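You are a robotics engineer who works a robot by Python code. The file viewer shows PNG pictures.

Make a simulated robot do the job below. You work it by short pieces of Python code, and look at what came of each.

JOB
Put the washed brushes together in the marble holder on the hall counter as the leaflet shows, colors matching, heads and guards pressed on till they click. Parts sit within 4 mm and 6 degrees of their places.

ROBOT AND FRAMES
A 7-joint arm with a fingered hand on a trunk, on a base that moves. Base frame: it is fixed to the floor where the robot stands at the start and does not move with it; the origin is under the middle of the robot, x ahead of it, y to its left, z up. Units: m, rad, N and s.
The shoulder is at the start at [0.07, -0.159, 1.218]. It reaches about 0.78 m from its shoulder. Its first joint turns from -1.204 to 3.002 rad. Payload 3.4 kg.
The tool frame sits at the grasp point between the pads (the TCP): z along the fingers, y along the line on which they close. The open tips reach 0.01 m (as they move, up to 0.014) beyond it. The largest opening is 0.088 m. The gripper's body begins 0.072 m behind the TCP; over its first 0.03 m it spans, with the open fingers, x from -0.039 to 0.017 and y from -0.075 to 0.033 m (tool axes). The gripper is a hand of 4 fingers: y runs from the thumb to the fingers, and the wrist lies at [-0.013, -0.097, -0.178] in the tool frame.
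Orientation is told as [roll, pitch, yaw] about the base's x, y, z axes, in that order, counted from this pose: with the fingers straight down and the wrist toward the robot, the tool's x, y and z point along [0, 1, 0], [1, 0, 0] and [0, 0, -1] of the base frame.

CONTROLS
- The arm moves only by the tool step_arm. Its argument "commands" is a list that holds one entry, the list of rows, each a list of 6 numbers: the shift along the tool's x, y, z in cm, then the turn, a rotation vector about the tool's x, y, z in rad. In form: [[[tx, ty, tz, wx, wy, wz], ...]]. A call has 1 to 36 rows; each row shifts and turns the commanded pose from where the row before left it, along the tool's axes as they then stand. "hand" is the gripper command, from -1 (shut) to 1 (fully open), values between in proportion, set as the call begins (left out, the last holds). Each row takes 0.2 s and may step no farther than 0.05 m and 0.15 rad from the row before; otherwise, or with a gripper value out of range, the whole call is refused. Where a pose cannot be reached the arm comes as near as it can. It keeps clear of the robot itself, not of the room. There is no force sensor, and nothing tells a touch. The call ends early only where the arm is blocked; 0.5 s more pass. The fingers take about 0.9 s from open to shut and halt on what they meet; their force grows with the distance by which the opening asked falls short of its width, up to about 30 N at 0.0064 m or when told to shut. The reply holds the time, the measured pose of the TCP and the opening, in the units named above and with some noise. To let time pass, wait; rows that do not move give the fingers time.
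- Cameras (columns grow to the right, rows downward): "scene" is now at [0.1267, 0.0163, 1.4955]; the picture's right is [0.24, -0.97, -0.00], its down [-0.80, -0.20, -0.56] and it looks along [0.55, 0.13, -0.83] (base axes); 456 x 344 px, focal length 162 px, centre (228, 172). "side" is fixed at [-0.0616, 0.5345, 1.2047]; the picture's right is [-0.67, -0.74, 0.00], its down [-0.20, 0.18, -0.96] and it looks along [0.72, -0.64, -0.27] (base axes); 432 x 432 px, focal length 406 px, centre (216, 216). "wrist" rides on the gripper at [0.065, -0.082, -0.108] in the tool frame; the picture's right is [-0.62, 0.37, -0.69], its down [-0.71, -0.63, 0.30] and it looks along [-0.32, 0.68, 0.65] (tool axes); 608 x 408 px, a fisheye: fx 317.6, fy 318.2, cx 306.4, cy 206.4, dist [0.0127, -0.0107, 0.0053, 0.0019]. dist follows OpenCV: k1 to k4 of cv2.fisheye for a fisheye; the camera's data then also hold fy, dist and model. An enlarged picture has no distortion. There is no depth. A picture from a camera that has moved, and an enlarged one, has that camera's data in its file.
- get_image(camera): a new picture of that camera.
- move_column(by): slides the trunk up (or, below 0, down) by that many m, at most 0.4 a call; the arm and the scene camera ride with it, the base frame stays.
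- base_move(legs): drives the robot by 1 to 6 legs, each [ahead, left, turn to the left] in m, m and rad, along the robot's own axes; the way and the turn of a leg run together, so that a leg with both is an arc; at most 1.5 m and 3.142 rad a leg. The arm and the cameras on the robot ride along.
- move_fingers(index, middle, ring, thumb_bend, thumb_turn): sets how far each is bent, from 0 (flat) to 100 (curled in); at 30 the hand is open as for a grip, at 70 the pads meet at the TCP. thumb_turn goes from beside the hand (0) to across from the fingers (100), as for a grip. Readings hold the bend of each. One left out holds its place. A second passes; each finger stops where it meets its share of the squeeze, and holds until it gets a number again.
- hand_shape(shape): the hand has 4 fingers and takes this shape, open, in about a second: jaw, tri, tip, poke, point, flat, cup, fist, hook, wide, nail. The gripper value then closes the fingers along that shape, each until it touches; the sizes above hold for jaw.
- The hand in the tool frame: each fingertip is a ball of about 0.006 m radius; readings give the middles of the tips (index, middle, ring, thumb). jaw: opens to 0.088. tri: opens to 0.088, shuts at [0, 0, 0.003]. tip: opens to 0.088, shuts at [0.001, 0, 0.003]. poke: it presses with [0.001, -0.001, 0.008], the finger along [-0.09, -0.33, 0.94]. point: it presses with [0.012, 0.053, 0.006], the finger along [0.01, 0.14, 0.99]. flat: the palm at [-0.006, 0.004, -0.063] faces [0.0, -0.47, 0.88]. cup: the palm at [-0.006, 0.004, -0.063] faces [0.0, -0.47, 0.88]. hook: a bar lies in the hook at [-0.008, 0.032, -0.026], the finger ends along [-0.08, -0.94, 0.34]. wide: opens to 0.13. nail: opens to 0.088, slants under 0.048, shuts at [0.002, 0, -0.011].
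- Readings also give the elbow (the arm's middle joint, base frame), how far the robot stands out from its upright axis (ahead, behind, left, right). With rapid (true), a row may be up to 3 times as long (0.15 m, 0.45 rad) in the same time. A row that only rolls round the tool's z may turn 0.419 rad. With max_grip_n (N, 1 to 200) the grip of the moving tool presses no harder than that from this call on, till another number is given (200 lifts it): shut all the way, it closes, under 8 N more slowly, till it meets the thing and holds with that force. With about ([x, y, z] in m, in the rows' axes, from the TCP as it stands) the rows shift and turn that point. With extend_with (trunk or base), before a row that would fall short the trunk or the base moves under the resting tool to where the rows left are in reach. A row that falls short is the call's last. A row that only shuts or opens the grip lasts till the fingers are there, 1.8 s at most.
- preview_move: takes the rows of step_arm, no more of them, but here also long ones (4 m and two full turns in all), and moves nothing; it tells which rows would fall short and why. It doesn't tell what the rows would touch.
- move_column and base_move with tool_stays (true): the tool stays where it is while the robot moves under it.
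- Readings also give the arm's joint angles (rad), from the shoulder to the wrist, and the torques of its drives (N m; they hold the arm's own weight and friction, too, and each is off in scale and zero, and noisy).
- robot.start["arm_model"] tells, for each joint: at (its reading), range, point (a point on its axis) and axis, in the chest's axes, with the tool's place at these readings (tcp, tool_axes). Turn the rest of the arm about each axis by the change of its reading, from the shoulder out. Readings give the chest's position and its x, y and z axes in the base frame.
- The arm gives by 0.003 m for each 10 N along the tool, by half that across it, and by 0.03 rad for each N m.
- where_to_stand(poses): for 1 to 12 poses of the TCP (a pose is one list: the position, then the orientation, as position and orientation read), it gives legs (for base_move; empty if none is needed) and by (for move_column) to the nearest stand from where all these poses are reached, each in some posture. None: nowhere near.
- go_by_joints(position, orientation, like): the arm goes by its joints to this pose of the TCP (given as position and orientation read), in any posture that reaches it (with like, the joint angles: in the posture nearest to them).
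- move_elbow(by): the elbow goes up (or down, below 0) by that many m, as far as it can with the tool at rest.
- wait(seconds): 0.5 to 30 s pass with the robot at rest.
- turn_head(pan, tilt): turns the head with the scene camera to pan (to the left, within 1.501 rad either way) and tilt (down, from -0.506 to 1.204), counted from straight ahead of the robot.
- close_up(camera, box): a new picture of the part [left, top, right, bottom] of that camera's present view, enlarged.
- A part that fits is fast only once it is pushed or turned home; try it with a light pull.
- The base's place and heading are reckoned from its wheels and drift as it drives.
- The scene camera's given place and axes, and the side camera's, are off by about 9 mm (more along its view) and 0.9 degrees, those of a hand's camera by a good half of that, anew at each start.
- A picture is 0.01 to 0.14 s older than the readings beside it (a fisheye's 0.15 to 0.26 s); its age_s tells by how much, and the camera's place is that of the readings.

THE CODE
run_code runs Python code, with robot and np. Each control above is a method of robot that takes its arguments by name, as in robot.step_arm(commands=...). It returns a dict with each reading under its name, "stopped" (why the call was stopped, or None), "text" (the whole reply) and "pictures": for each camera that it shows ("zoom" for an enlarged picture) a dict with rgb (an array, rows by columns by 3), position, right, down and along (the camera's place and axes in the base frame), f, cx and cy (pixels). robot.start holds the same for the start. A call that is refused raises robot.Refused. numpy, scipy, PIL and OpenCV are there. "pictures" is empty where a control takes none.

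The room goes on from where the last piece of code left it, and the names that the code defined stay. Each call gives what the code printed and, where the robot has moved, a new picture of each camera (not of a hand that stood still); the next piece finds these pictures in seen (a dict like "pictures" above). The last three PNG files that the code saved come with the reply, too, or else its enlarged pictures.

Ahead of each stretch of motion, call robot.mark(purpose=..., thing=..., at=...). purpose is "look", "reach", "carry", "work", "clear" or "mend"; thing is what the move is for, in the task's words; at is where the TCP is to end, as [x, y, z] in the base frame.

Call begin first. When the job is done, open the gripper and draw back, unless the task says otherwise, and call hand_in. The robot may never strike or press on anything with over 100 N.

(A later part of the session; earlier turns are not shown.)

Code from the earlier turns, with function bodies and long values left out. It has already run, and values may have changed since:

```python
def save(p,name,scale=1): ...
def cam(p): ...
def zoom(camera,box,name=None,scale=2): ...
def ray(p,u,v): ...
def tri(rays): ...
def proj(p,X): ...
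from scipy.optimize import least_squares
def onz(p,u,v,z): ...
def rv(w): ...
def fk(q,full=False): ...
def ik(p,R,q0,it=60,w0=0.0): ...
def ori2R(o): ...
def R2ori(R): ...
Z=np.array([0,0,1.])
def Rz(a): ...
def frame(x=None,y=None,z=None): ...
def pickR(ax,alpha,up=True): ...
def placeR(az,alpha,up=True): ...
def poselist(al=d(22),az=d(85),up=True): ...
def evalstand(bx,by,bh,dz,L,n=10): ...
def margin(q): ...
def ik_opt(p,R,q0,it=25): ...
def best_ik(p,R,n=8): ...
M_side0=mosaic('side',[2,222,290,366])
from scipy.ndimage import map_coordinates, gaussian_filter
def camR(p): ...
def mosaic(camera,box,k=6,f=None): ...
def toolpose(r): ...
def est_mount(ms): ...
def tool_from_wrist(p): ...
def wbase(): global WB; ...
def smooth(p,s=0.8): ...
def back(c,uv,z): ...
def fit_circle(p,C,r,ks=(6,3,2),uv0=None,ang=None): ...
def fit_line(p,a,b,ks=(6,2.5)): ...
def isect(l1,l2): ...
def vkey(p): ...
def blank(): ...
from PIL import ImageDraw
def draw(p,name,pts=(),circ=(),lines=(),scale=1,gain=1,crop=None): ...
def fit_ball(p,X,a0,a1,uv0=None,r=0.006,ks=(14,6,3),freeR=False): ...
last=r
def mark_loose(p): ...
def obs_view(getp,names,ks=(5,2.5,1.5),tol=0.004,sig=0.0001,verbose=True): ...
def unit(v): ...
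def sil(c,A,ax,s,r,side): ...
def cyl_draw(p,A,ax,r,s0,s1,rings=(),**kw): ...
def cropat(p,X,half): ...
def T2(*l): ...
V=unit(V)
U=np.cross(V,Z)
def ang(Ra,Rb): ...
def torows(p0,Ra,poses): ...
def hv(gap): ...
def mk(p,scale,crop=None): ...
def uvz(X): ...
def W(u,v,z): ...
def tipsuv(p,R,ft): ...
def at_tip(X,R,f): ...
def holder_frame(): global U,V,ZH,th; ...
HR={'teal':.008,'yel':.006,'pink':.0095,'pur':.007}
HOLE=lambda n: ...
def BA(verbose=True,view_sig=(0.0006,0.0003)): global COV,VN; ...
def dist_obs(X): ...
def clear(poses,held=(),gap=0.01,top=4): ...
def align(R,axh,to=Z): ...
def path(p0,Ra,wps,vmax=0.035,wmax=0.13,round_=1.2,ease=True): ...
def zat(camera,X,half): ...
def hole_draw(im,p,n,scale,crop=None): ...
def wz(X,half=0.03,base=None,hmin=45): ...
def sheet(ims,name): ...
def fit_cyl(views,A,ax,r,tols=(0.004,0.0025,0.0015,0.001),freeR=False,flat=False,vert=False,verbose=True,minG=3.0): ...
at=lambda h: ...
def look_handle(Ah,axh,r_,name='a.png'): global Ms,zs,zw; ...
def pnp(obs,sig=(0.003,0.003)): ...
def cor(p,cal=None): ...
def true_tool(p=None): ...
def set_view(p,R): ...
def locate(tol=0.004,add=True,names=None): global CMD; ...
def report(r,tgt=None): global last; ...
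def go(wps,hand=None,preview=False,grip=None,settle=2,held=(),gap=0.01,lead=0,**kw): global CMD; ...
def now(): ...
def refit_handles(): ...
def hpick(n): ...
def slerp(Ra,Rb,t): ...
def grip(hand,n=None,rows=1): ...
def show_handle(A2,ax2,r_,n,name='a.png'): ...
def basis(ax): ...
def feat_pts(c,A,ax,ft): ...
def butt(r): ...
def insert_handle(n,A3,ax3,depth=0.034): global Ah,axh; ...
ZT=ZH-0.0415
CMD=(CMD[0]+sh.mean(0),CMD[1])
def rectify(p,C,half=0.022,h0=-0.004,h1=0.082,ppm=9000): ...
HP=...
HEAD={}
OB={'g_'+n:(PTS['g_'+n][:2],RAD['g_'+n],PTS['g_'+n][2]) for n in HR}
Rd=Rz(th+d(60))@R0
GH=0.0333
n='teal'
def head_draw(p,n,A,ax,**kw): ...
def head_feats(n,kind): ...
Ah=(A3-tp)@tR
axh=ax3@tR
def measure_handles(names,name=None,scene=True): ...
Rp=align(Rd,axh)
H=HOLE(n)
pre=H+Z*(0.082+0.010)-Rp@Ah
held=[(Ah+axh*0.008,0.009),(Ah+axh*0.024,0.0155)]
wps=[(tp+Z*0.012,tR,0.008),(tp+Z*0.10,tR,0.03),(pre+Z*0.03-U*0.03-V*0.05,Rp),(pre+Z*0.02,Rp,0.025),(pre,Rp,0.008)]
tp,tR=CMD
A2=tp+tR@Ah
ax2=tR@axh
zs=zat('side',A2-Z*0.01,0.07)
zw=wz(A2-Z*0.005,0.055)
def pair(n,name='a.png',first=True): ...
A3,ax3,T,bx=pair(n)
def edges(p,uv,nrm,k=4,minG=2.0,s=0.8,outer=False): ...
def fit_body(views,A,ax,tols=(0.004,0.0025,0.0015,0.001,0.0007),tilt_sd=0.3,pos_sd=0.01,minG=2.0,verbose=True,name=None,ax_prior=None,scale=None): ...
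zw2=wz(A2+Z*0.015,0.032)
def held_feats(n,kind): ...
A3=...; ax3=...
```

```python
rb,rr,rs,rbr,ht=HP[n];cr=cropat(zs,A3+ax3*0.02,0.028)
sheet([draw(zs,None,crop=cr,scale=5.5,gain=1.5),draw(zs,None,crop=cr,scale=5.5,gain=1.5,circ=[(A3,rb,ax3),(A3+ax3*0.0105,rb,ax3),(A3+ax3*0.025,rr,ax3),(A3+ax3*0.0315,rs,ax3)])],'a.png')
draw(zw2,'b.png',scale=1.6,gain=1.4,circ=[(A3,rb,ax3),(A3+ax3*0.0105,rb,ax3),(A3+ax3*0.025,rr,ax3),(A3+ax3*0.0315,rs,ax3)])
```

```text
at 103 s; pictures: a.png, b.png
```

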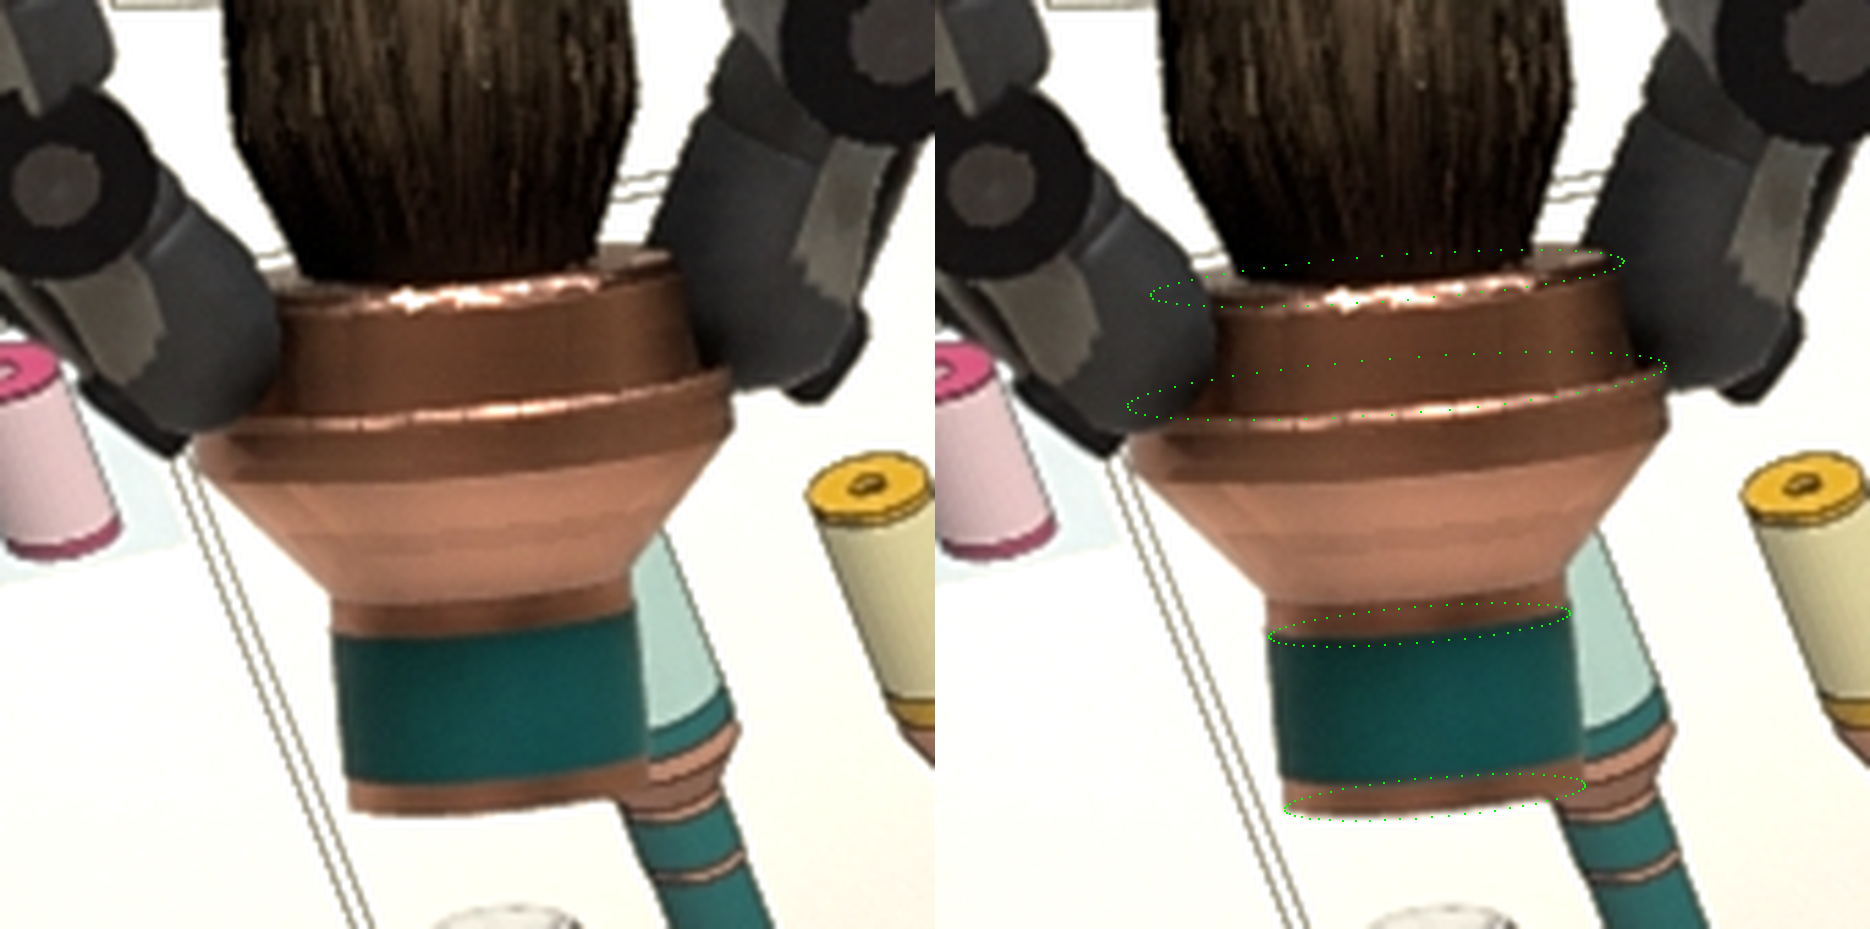

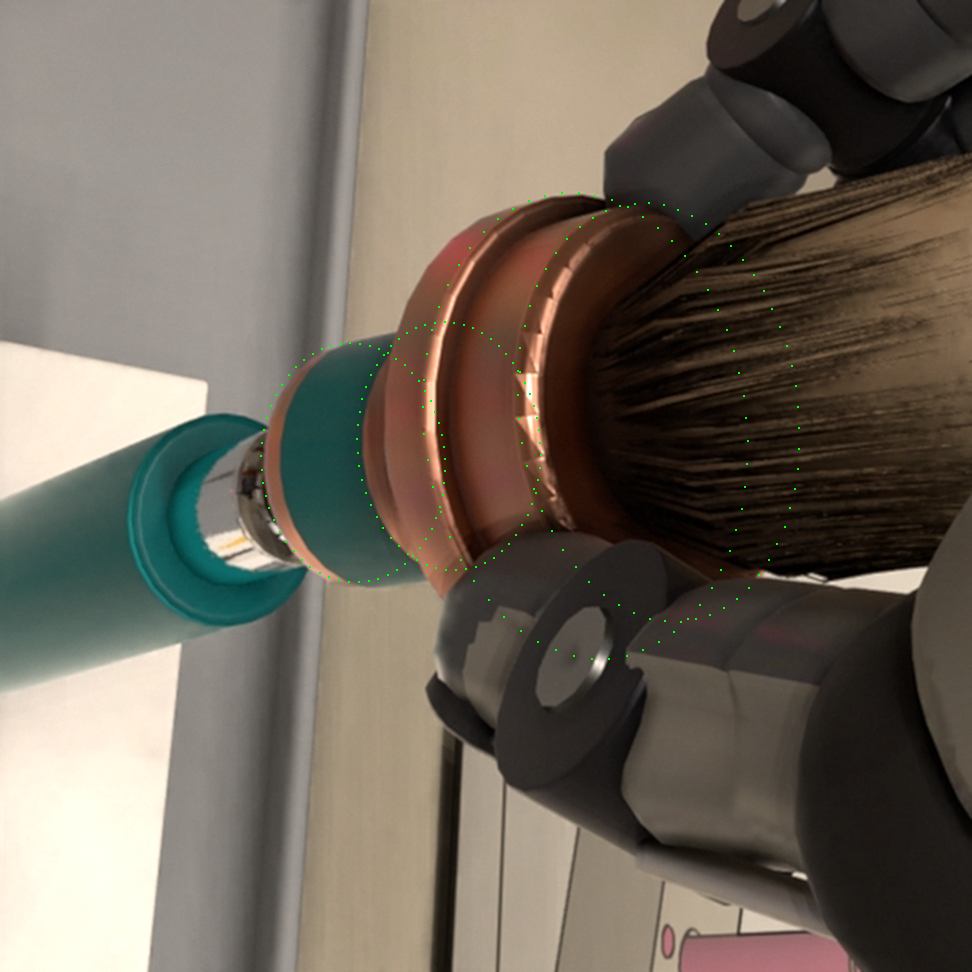

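```python
def jac(r):
    q=np.array(r['joint angles']);pp,RR,pts,axs=fk(q,True);C=np.array(r['chest axes']).T
    return (C@np.cross(axs,pp-pts).T)   # 3x7, base frame
TS=np.array([0.6,0.6,0.4,0.3,0.08,0.08,0.05])
def force(r,r0):
    J=jac(r);dt=np.array(r['joint torques'])-np.array(r0['joint torques'])
    Aw=np.vstack([-J.T/TS[:,None],np.diag([1/3,1/3,1/100])]);F=np.linalg.lstsq(Aw,np.r_[dt/TS,0,0,0],rcond=None)[0]
    print('  force on hand (N)',np.round(F,1));return F
A3=A3+np.array([0.0002,0,0])
tp,tR=CMD;Ah=(A3-tp)@tR;axh=ax3@tR;Rp=align(tR,axh,unit(bx+Z));r_free=last
at=lambda h:T+unit(bx+Z)*h-Rp@Ah
clear([(at(-0.012),Rp)],gap=0.046,top=6)
robot.mark(purpose='carry',thing='teal brush head',at=list(at(-0.011)))
go([(at(0.006),Rp,0.004),(at(0.003),Rp,0.003),(at(-0.011),Rp,0.003)],round_=0.5,wmax=0.04);force(last,r_free);locate()
def look_joint(n,name='a.png',h=0.085,half=0.04):
    global zs,zw
    H=HOLE(n);zs=zat('side',H+Z*h,half);zw=wz(H+Z*h,half*0.9)
    sheet([draw(zw,None,gain=1.3,scale=1.3),draw(zs,None,gain=1.3,scale=790/zs['rgb'].shape[0],pts=[H+Z*0.07+V*0.012-U*0.0,H+Z*0.07-V*0.012])],name)
look_joint(n)
```

```text
clearance: [(('t_tip', 's_teal'), 19, 0), (('i_tip', 's_teal'), 23, 0), (('m_tip', 's_teal'), 24, 0), (('t_tip', 's_yel'), 26, 0), (('t_ip', 's_teal'), 33, 0), (('i_dip', 's_teal'), 33, 0)]
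t 105.4 stopped None gap 0.0197 cmd [0.6755 0.1945 0.99  ] reading-cmd mm [-0.3  1.1  4.9] rot mrad [ 4.7  3.1 -2.1]
  q [2.143, 0.993, 0.682, 1.864, -1.258, -0.415, -0.339] tau [6.67, -3.49, 4.21, -0.93, 0.05, -0.23, 0.01]
  tips [[0.0071, 0.0156, 0.0032], [-0.0071, 0.0144, 0.0027], [-0.0209, -0.0028, -0.0552], [0.0012, -0.0176, 0.0027]] bend [62.0, 62.0, 100.0, 59.0, 100.0] elbow [0.457, -0.1056, 1.2935]
  force on hand (N) [-0.5 -0.3  6.7]
pnp rot mrad [ 3.5  0.8 -0.9] shift mm [-0.97  0.28  4.31] sd [1.3 1.6 0.6 0.3 0.3 0.2] rms 0.62
  located with ['dot_teal', 'dot_yel', 'g_pink', 'g_yel', 'g_pur', 'hold_FL', 'hold_BL'] tool moved mm [-1.   0.5  4.4] vs reading [-0.7 -0.5 -0.5]
at 105 s; pictures: scene, wrist, side, a.png
```

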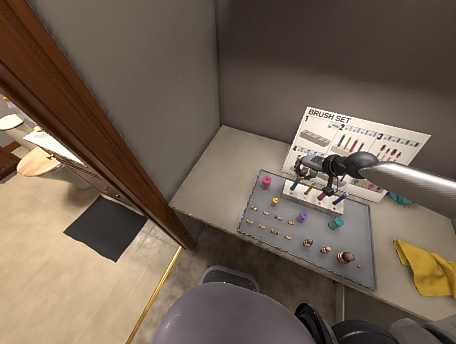

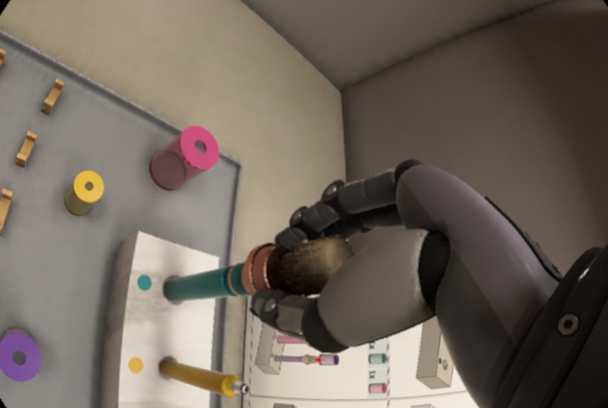

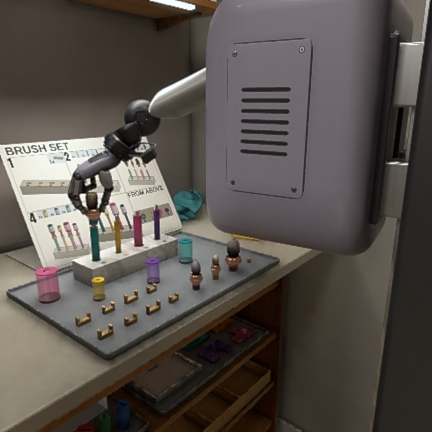

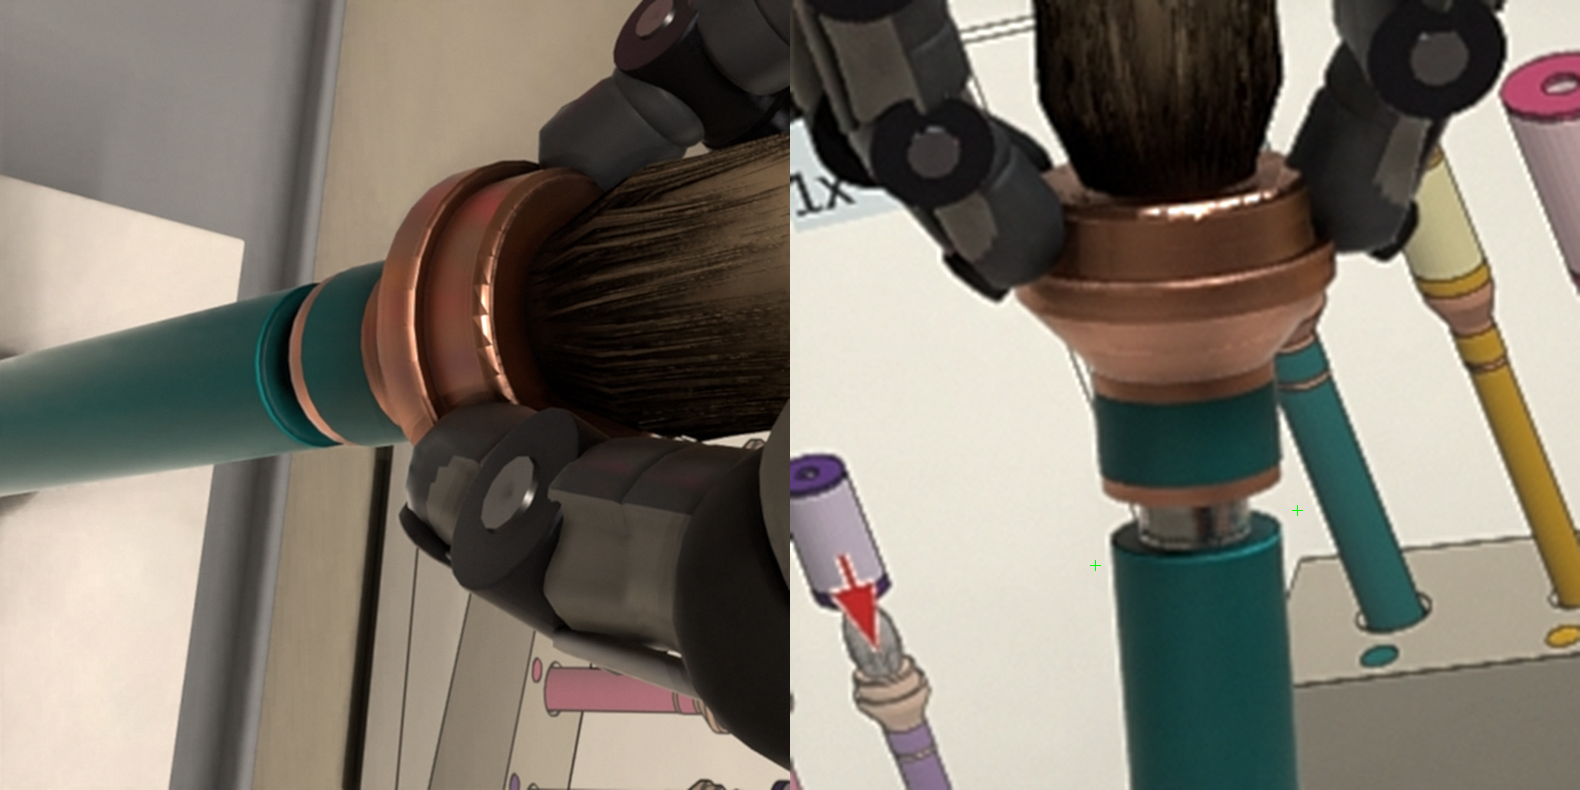

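```python
robot.mark(purpose='work',thing='teal brush head',at=list(CMD[0]-Z*0.005))
go([(CMD[0]-Z*0.004,CMD[1])],vmax=0.0015,ease=False,grip=25);force(last,r_free);locate(add=False);look_joint(n)
```

```text
t 106.5 stopped None gap 0.0175 cmd [0.6745 0.195  0.9904] reading-cmd mm [-0.3  2.1  3. ] rot mrad [4.8 1.2 2.6]
  q [2.138, 0.991, 0.679, 1.864, -1.262, -0.403, -0.335] tau [4.71, -3.73, 2.91, -1.05, -0.01, -0.55, -0.04]
  tips [[0.0085, 0.0145, 0.003], [-0.0112, 0.0143, 0.0027], [-0.0209, -0.0028, -0.0552], [-0.0006, -0.0169, 0.002]] bend [62.0, 63.0, 100.0, 60.0, 100.0] elbow [0.4602, -0.1043, 1.2885]
  force on hand (N) [-1.3 -0.6 11. ]
pnp rot mrad [2.8 0.3 0.5] shift mm [-0.66  0.12  1.68] sd [1.3 1.6 0.6 0.3 0.3 0.2] rms 0.58
  located with ['dot_teal', 'dot_yel', 'g_pink', 'g_yel', 'g_pur', 'hold_FL', 'hold_BL'] tool moved mm [-0.7  0.4  1.8] vs reading [-0.5 -1.7 -1.2]
at 107 s; pictures: scene, wrist, side, a.png
```

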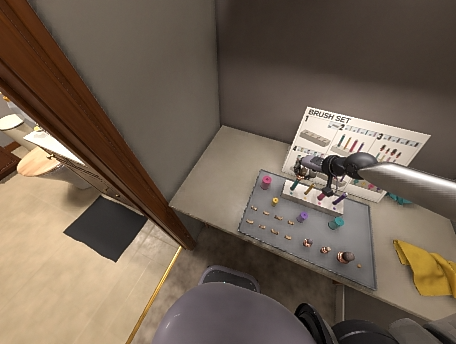

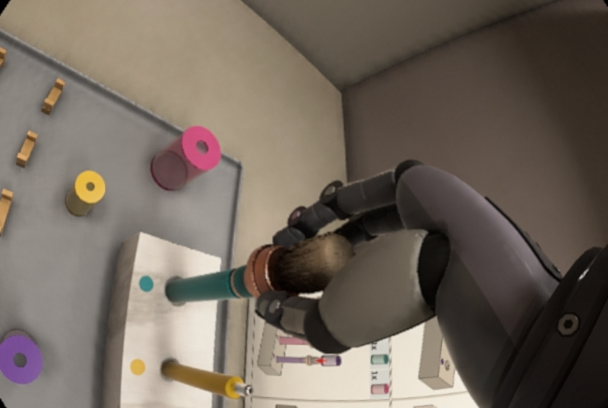

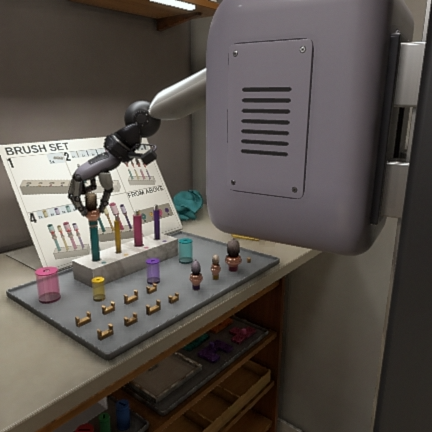

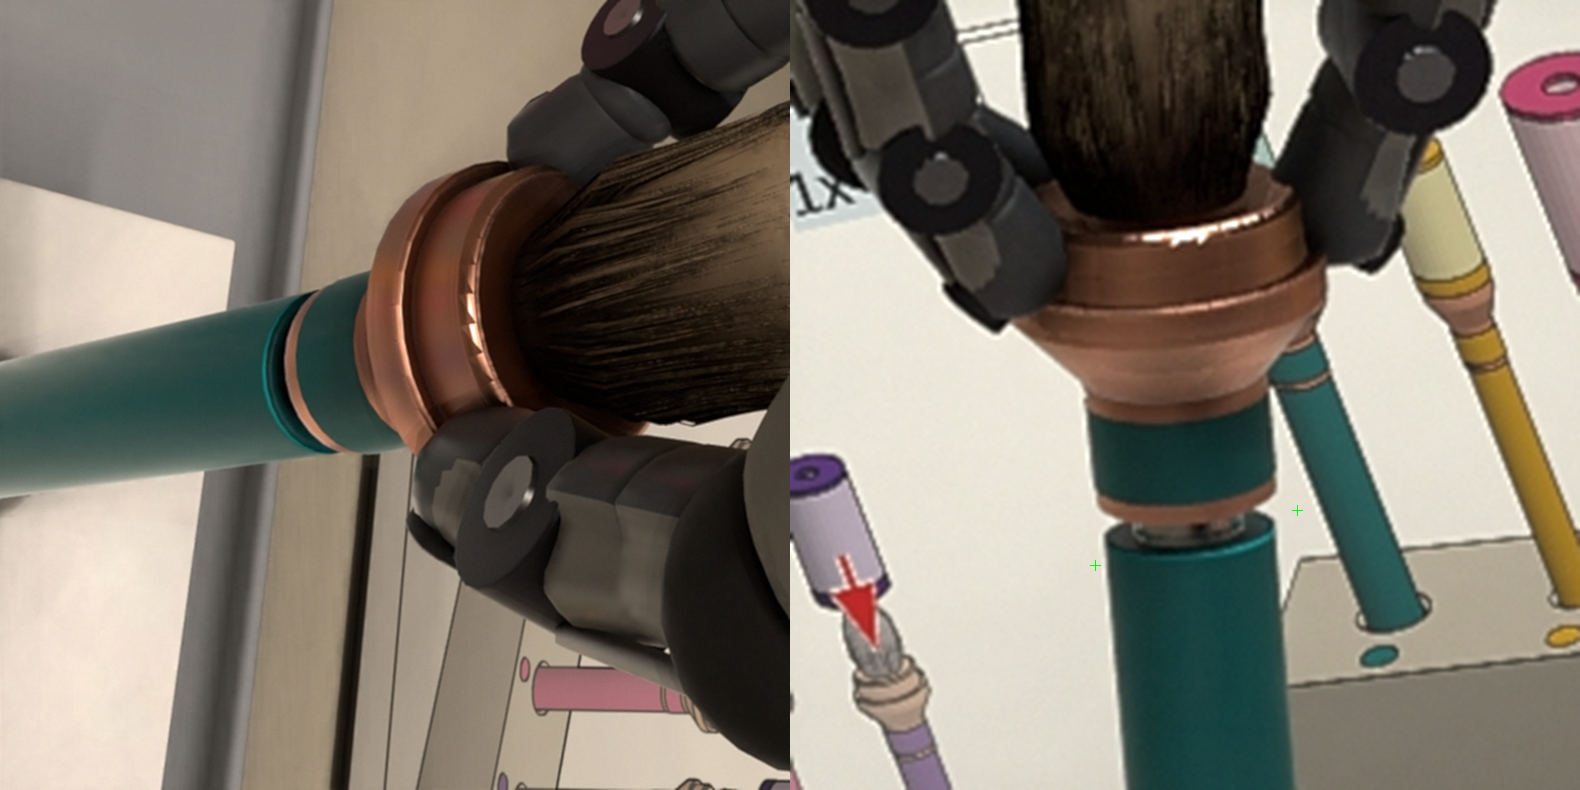

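```python
go([(CMD[0]-Z*0.004,CMD[1])],vmax=0.0015,ease=False);force(last,r_free);locate(add=False);look_joint(n)
```

```text
t 108.2 stopped None gap 0.0160 cmd [0.6738 0.1954 0.9882] reading-cmd mm [ 1.1 -0.4  1.4] rot mrad [ 4.  -2.3 -1.6]
  q [2.131, 0.99, 0.675, 1.861, -1.265, -0.391, -0.337] tau [4.05, -3.1, 1.59, -0.16, -0.02, -1.12, -0.04]
  tips [[0.009, 0.0152, 0.004], [-0.0103, 0.0119, 0.0015], [-0.0209, -0.0028, -0.0552], [0.0006, -0.0167, 0.0026]] bend [61.0, 66.0, 100.0, 60.0, 100.0] elbow [0.4583, -0.105, 1.2868]
  force on hand (N) [ 0.6  0.9 12.4]
pnp rot mrad [ 1.8 -0.6 -1.1] shift mm [0.18 0.15 0.24] sd [1.3 1.5 0.5 0.3 0.3 0.2] rms 0.55
  located with ['dot_teal', 'dot_yel', 'g_pink', 'g_yel', 'g_pur', 'hold_FL', 'hold_BL'] tool moved mm [0.3 0.2 0.4] vs reading [-0.8  0.6 -1. ]
at 108 s; pictures: scene, wrist, side, a.png
```

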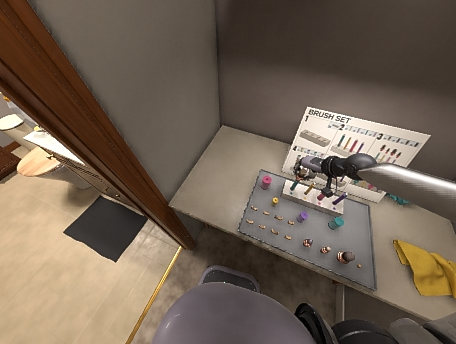

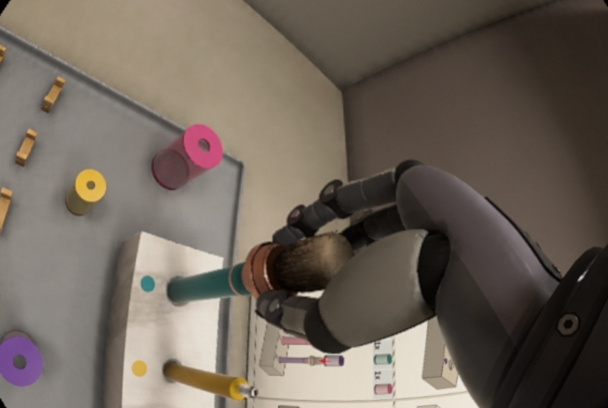

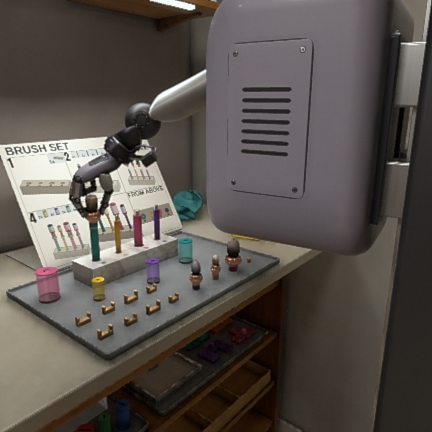

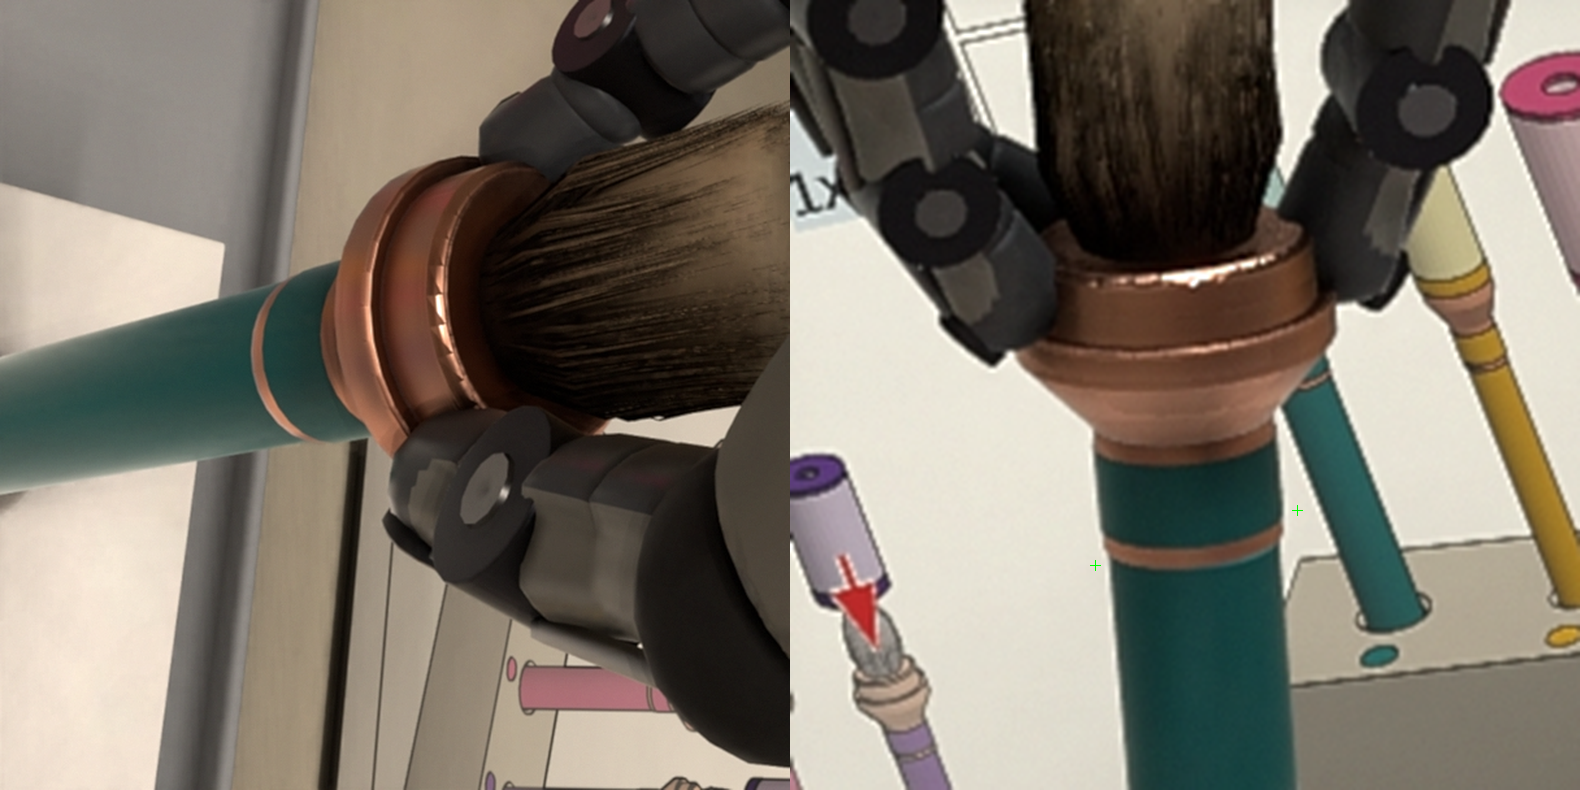

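```python
zseat=CMD[0][2];CMD=(at(-0.011)-Z*0.008,Rp)
up=np.r_[CMD[0][:2],zseat+0.004]
robot.mark(purpose='work',thing='teal brush head',at=list(up))
go([(up,Rp)],vmax=0.004,ease=False,grip=15);force(last,r_free);locate(add=False);look_joint(n)
```

```text
t 109.8 stopped None gap 0.0188 cmd [0.6755 0.1945 0.9926] reading-cmd mm [-1.8  0.9  2.1] rot mrad [ 5.5  6.1 -1.6]
  q [2.15, 0.99, 0.672, 1.869, -1.262, -0.41, -0.33] tau [8.89, -3.23, 6.79, -1.44, 0.3, 0.37, 0.03]
  tips [[0.0063, 0.0151, 0.0035], [-0.0076, 0.0133, 0.0031], [-0.0209, -0.0028, -0.0552], [-0.0013, -0.0187, 0.0016]] bend [62.0, 64.0, 100.0, 60.0, 100.0] elbow [0.4586, -0.1038, 1.2926]
  force on hand (N) [ 0.2 -0.3  0.1]
pnp rot mrad [ 2.1  2.5 -0.8] shift mm [-1.57  0.9   0.44] sd [1.3 1.6 0.5 0.3 0.3 0.2] rms 0.71
  located with ['dot_teal', 'dot_yel', 'g_pink', 'g_yel', 'g_pur', 'hold_FL', 'hold_BL'] tool moved mm [-1.8  1.   0.3] vs reading [ 0.   0.1 -1.8]
at 110 s; pictures: scene, wrist, side, a.png
```

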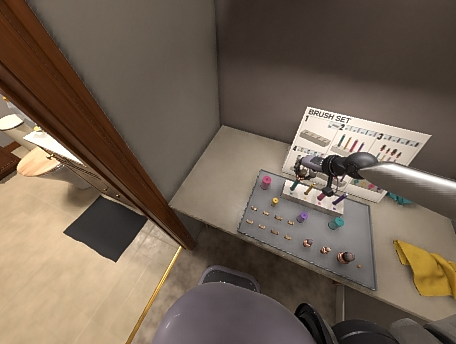

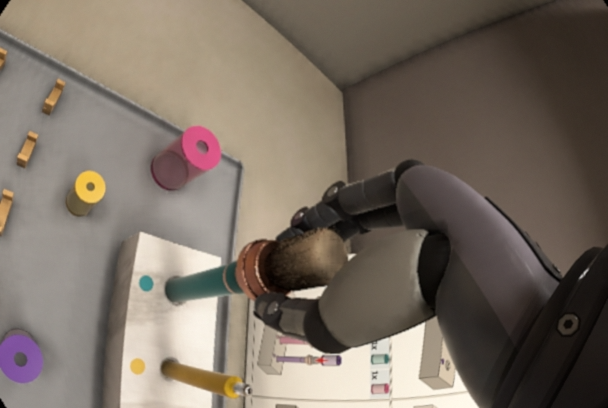

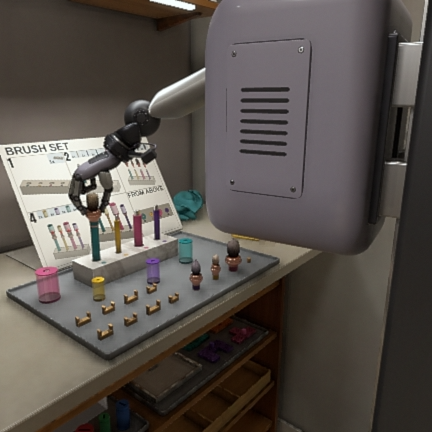

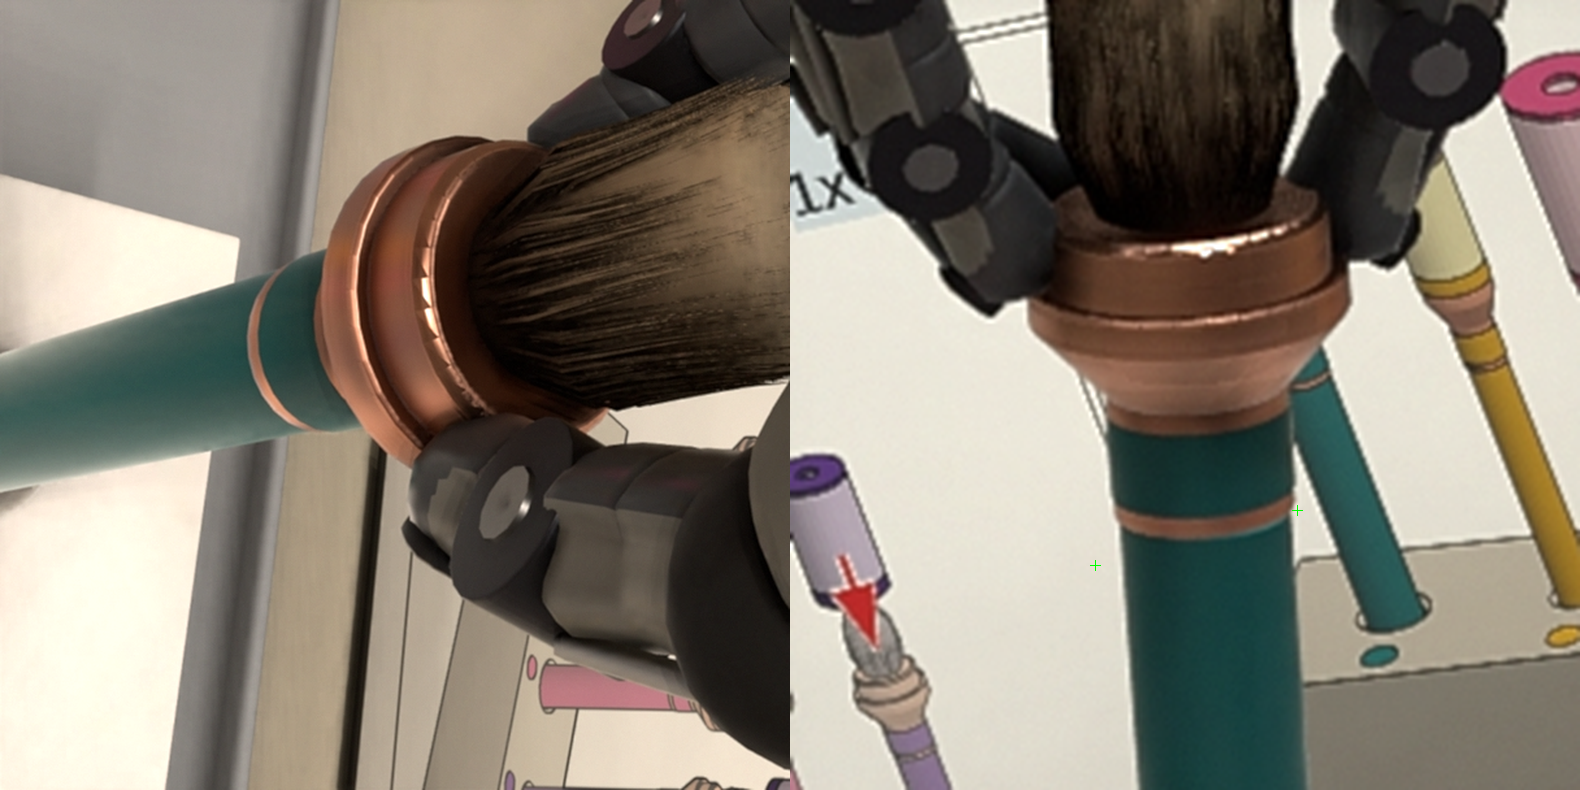

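```python
go([(CMD[0]-Z*0.0035,CMD[1])],vmax=0.004,ease=False,settle=0)
OB['s_teal']=(HOLE('teal')[:2],0.0155,ZH+0.07+0.033);OB['b_teal']=(HOLE('teal')[:2],0.012,ZH+0.07+0.067)
def split_head(m):
    OB['h_'+m]=(HEAD[m][:2],HP[m][1],ZT+0.032);OB['hb_'+m]=(HEAD[m][:2],HP[m][3],ZT+HP[m][4]+0.002)
for m in('pink','yel','pur'): split_head(m)
n='pink';P=HEAD[n]+Z*GH-Rd[:,1]*0.0003;tp,tR=CMD
w1_=tp+Z*0.06
wps=[(tp+Z*0.02,tR,0.015),(w1_,tR,0.03),(w1_-U*0.07-V*0.05,slerp(tR,Rd,0.5)),(P+Z*0.09,Rd),(P+Z*0.055,Rd,0.018)]
go(wps,preview=True,gap=0.052);clear([(P,Rd)],gap=0.052,top=7)
robot.mark(purpose='clear',thing='teal brush head',at=list(w1_))
grip(hv(0.052))
robot.mark(purpose='reach',thing='pink brush head',at=list(P))
go(wps);locate()
def hover_head(n):
    global zw
    zw=wz(HEAD[n]+Z*0.035,0.045);old=HEAD[n]
    HEAD[n],_=fit_body([(M_side0,head_feats(n,'side')),(zw,head_feats(n,'wrist'))],HEAD[n],Z,tols=(0.0015,0.001,0.0007),tilt_sd=0.0005);print('head moved',np.round((HEAD[n]-old)*1e3,1))
    z2=zat('side',HOLE('yel')+Z*0.07,0.1)
    sheet([head_draw(zw,n,HEAD[n],Z,gain=1.4,scale=1.3),draw(z2,None,gain=1.3,scale=790/z2['rgb'].shape[0])],'a.png')
hover_head(n)
```

```text
t 110.7 stopped None gap 0.0196 cmd [0.6737 0.1955 0.9894] reading-cmd mm [ 0.6 -1.6  2.1] rot mrad [1.3 3.3 0.7]
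  q [2.145, 0.99, 0.668, 1.868, -1.262, -0.403, -0.333] tau [8.27, -3.94, 5.86, -1.15, 0.14, 0.34, 0.09]
  tips [[0.0064, 0.0158, 0.0035], [-0.0065, 0.0126, 0.0019], [-0.0209, -0.0028, -0.0552], [-0.0013, -0.0187, 0.0016]] bend [61.0, 64.0, 100.0, 60.0, 100.0] elbow [0.4604, -0.1061, 1.2941]
clearance: [(('t_tip', 's_teal'), 9, 0), (('r_pip', 'b_teal'), 11, 0), (('t_tip', 'b_teal'), 12, 0), (('t_ip', 'b_teal'), 13, 0)]
17 every row is in reach
clearance: [(('t_bulge', 'hb_pink'), 4, 0), (('t_tip', 'h_pink'), 7, 0), (('m_tip', 'h_pink'), 8, 0), (('i_tip', 'h_pink'), 8, 0), (('r_pip', 'hb_pink'), 9, 0), (('palm', 'hb_pink'), 10, 0), (('t_ip', 'hb_pink'), 11, 0)]
t 112.3 stopped None gap 0.0538 cmd [0.6737 0.1955 0.9894] reading-cmd mm [-0.1 -0.   1. ] rot mrad [ 2.4  3.5 -0.7]
  q [2.143, 0.988, 0.668, 1.868, -1.262, -0.401, -0.332] tau [9.2, -3.35, 6.22, -1.41, 0.11, 0.36, 0.04]
  tips [[0.0069, 0.0343, 0.0039], [-0.007, 0.0327, 0.0026], [-0.0215, -0.0059, -0.0466], [-0.0001, -0.0343, 0.0029]] bend [46.0, 46.0, 95.0, 45.0, 100.0] elbow [0.4604, -0.1061, 1.2941]
t 116.4 stopped None gap 0.0538 cmd [ 0.519  -0.0464  0.9318] reading-cmd mm [ 0.5 -1.1  2.3] rot mrad [ 2.7 -0.8  4.4]
  q [2.327, 2.293, 0.834, 2.073, -1.501, -1.333, -1.007] tau [0.47, -6.74, 5.41, 1.74, 0.47, 0.21, -0.02]
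  tips [[0.0069, 0.0343, 0.0039], [-0.007, 0.0327, 0.0026], [-0.0215, -0.0059, -0.0466], [0.0002, -0.0335, 0.0027]] bend [46.0, 46.0, 95.0, 46.0, 100.0] elbow [0.2078, -0.1817, 1.0898]
pnp rot mrad [1.2 0.1 3.5] shift mm [-0.4  -1.77  1.32] sd [0.8 1.1 0.7 0.4 0.2 0.4] rms 0.89
  located with ['dot_teal', 'dot_yel', 'g_pink', 'g_yel', 'g_pur', 'hold_FL', 'hold_BL'] tool moved mm [-0.6 -1.3  1.4] vs reading [-1.1 -0.2 -0.9]
body [ 0.5189 -0.0458  0.8438] [0.e+00 4.e-04 1.e+00] sd [0.05 0.04 0.07 0.49 0.49] res mm [('sid', 'sil', 16, 0.16), ('sid', 'ring', 10, 0.04), ('sid', 'sil', 6, 0.14), ('sid', 'sil', 12, 0.24), ('wri', 'cap', 6, 0.32), ('wri', 'sil', 10, 0.26), ('wri', 'ring', 8, 0.26)]
head moved [-0.2  0.4  0.3]
at 116 s; pictures: scene, wrist, side, a.png
```

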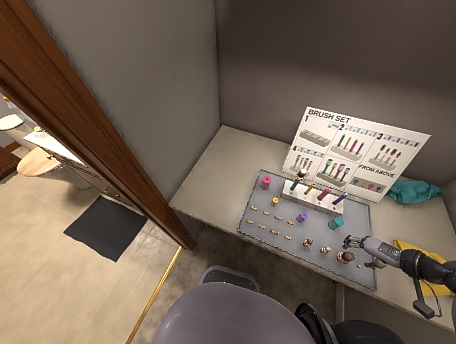

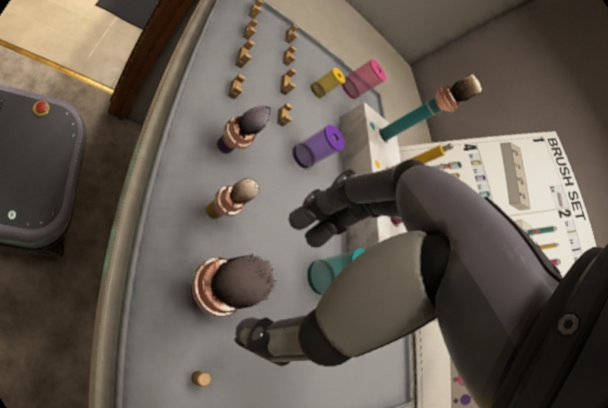

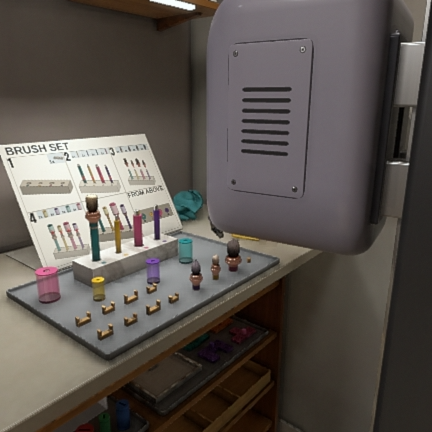

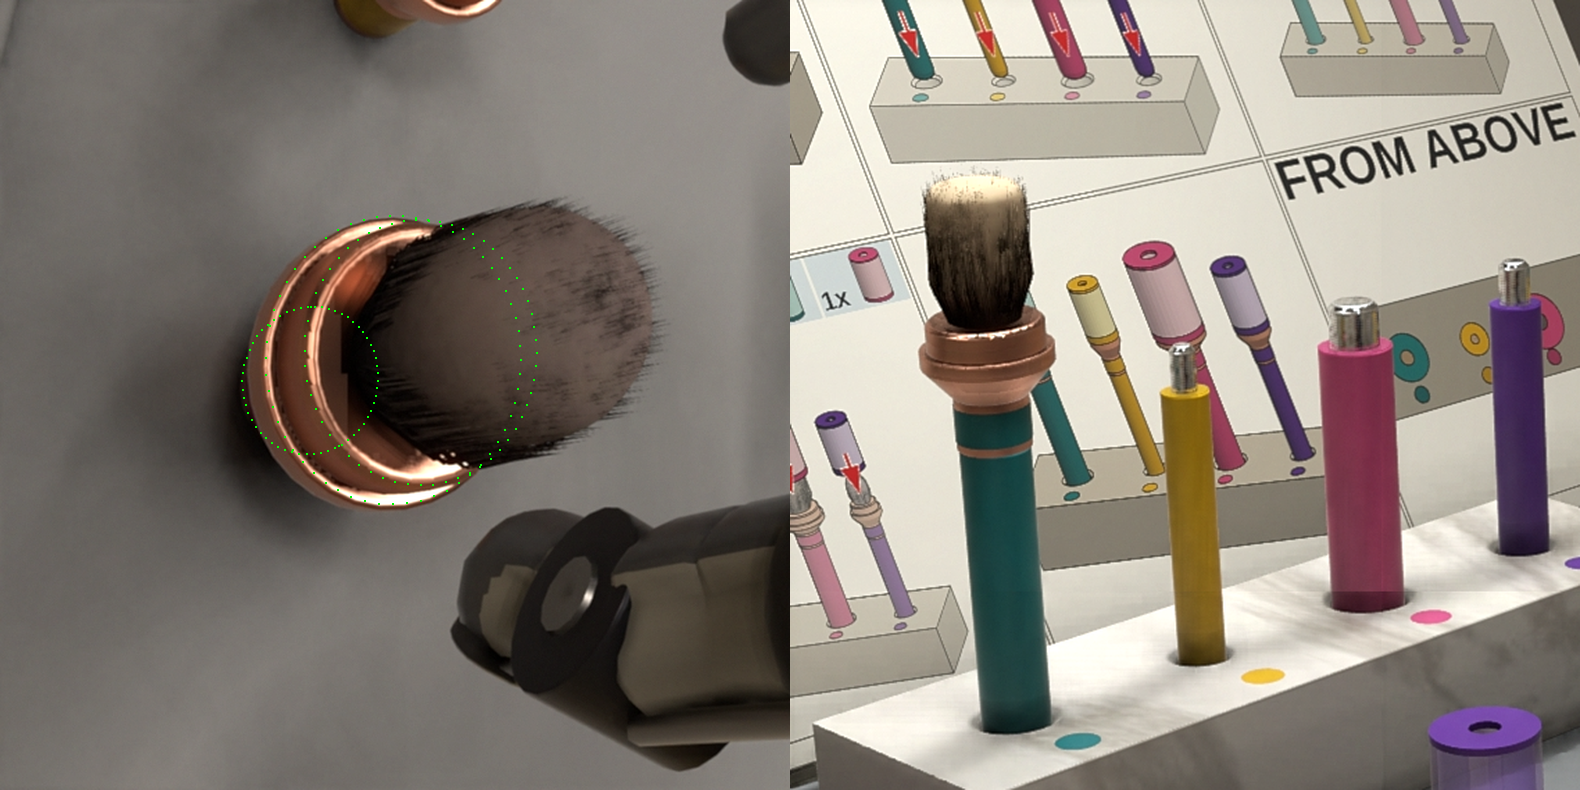

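```python
def pick_head(n,force_n=15,dx=0.0):
    global Ah,axh,P
    P=HEAD[n]+Z*GH-Rd[:,1]*0.0003-Rd[:,0]*dx
    go([(P+Z*0.04,Rd,0.01),(P+Z*0.014,Rd,0.012),(P+Z*0.008,Rd,0.005)]);locate()
    go([(P,Rd,0.003)],settle=0,ease=False)
    grip(-1,force_n);locate(add=False)
    tp,tR=CMD;Ah=(HEAD[n]-tp)@tR;axh=Z@tR;print('in hand',np.round(Ah,4))
pick_head(n)
zw=wz(HEAD[n]+Z*0.025,0.035);zs=zat('side',HEAD[n]+Z*0.03,0.04)
sheet([head_draw(zw,n,HEAD[n],Z,gain=1.4,scale=1.4),head_draw(zs,n,HEAD[n],Z,gain=1.6,scale=4)],'a.png')
```

```text
t 118.7 stopped None gap 0.0538 cmd [ 0.5188 -0.0461  0.8851] reading-cmd mm [2.4 0.9 0.1] rot mrad [ 2.9  1.  -3.7]
  q [2.339, 2.3, 0.695, 2.002, -1.55, -1.216, -1.077] tau [-0.4, -5.79, 5.67, 2.37, 0.38, 0.17, -0.02]
  tips [[0.0069, 0.0343, 0.0039], [-0.007, 0.0327, 0.0026], [-0.0215, -0.0059, -0.0466], [0.0002, -0.0335, 0.0027]] bend [46.0, 46.0, 95.0, 46.0, 100.0] elbow [0.2066, -0.1795, 1.0798]
pnp rot mrad [ 2.6  0.8 -3.9] shift mm [ 1.9   0.45 -0.26] sd [0.6 1.  0.7 0.4 0.2 0.3] rms 1.04
  located with ['dot_teal', 'dot_yel', 'g_pink', 'g_yel', 'g_pur', 'hold_FL'] tool moved mm [ 2.   0.4 -0.2] vs reading [-0.4 -0.5 -0.3]
t 119.6 stopped None gap 0.0538 cmd [ 0.5188 -0.0461  0.8771] reading-cmd mm [-0.7  0.8 -0.3] rot mrad [-0.2 -2.3  2.2]
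  q [2.347, 2.318, 0.674, 1.991, -1.567, -1.213, -1.101] tau [-0.44, -6.71, 5.33, 2.49, 0.34, 0.18, 0.0]
  tips [[0.0069, 0.0343, 0.0039], [-0.007, 0.0327, 0.0026], [-0.0215, -0.0059, -0.0466], [0.0002, -0.0335, 0.0027]] bend [46.0, 46.0, 95.0, 46.0, 100.0] elbow [0.2032, -0.1761, 1.0789]
t 121.3 stopped None gap 0.0271 cmd [ 0.5188 -0.0461  0.8771] reading-cmd mm [-0.3  1.1 -0.1] rot mrad [-1.8 -3.8  4.9]
  q [2.347, 2.316, 0.674, 1.991, -1.567, -1.213, -1.103] tau [-0.14, -5.72, 5.55, 2.18, 0.34, -0.01, 0.01]
  tips [[0.0076, 0.0184, 0.0026], [-0.007, 0.0196, 0.003], [-0.0214, -0.0056, -0.0489], [0.0002, -0.0216, 0.0011]] bend [59.0, 58.0, 97.0, 57.0, 100.0] elbow [0.2056, -0.1754, 1.0795]
pnp rot mrad [-2.7 -2.1  3.7] shift mm [-0.63 -0.42 -0.43] sd [0.6 1.  0.7 0.4 0.3 0.3] rms 1.55
  located with ['dot_teal', 'dot_yel', 'g_pink', 'g_yel', 'g_pur', 'hold_FL', 'hold_BL'] tool moved mm [-0.6 -0.4 -0.4] vs reading [-0.2 -1.5 -0.3]
in hand [-0.0003  0.0009  0.0329]
at 121 s; pictures: scene, wrist, side, a.png
```

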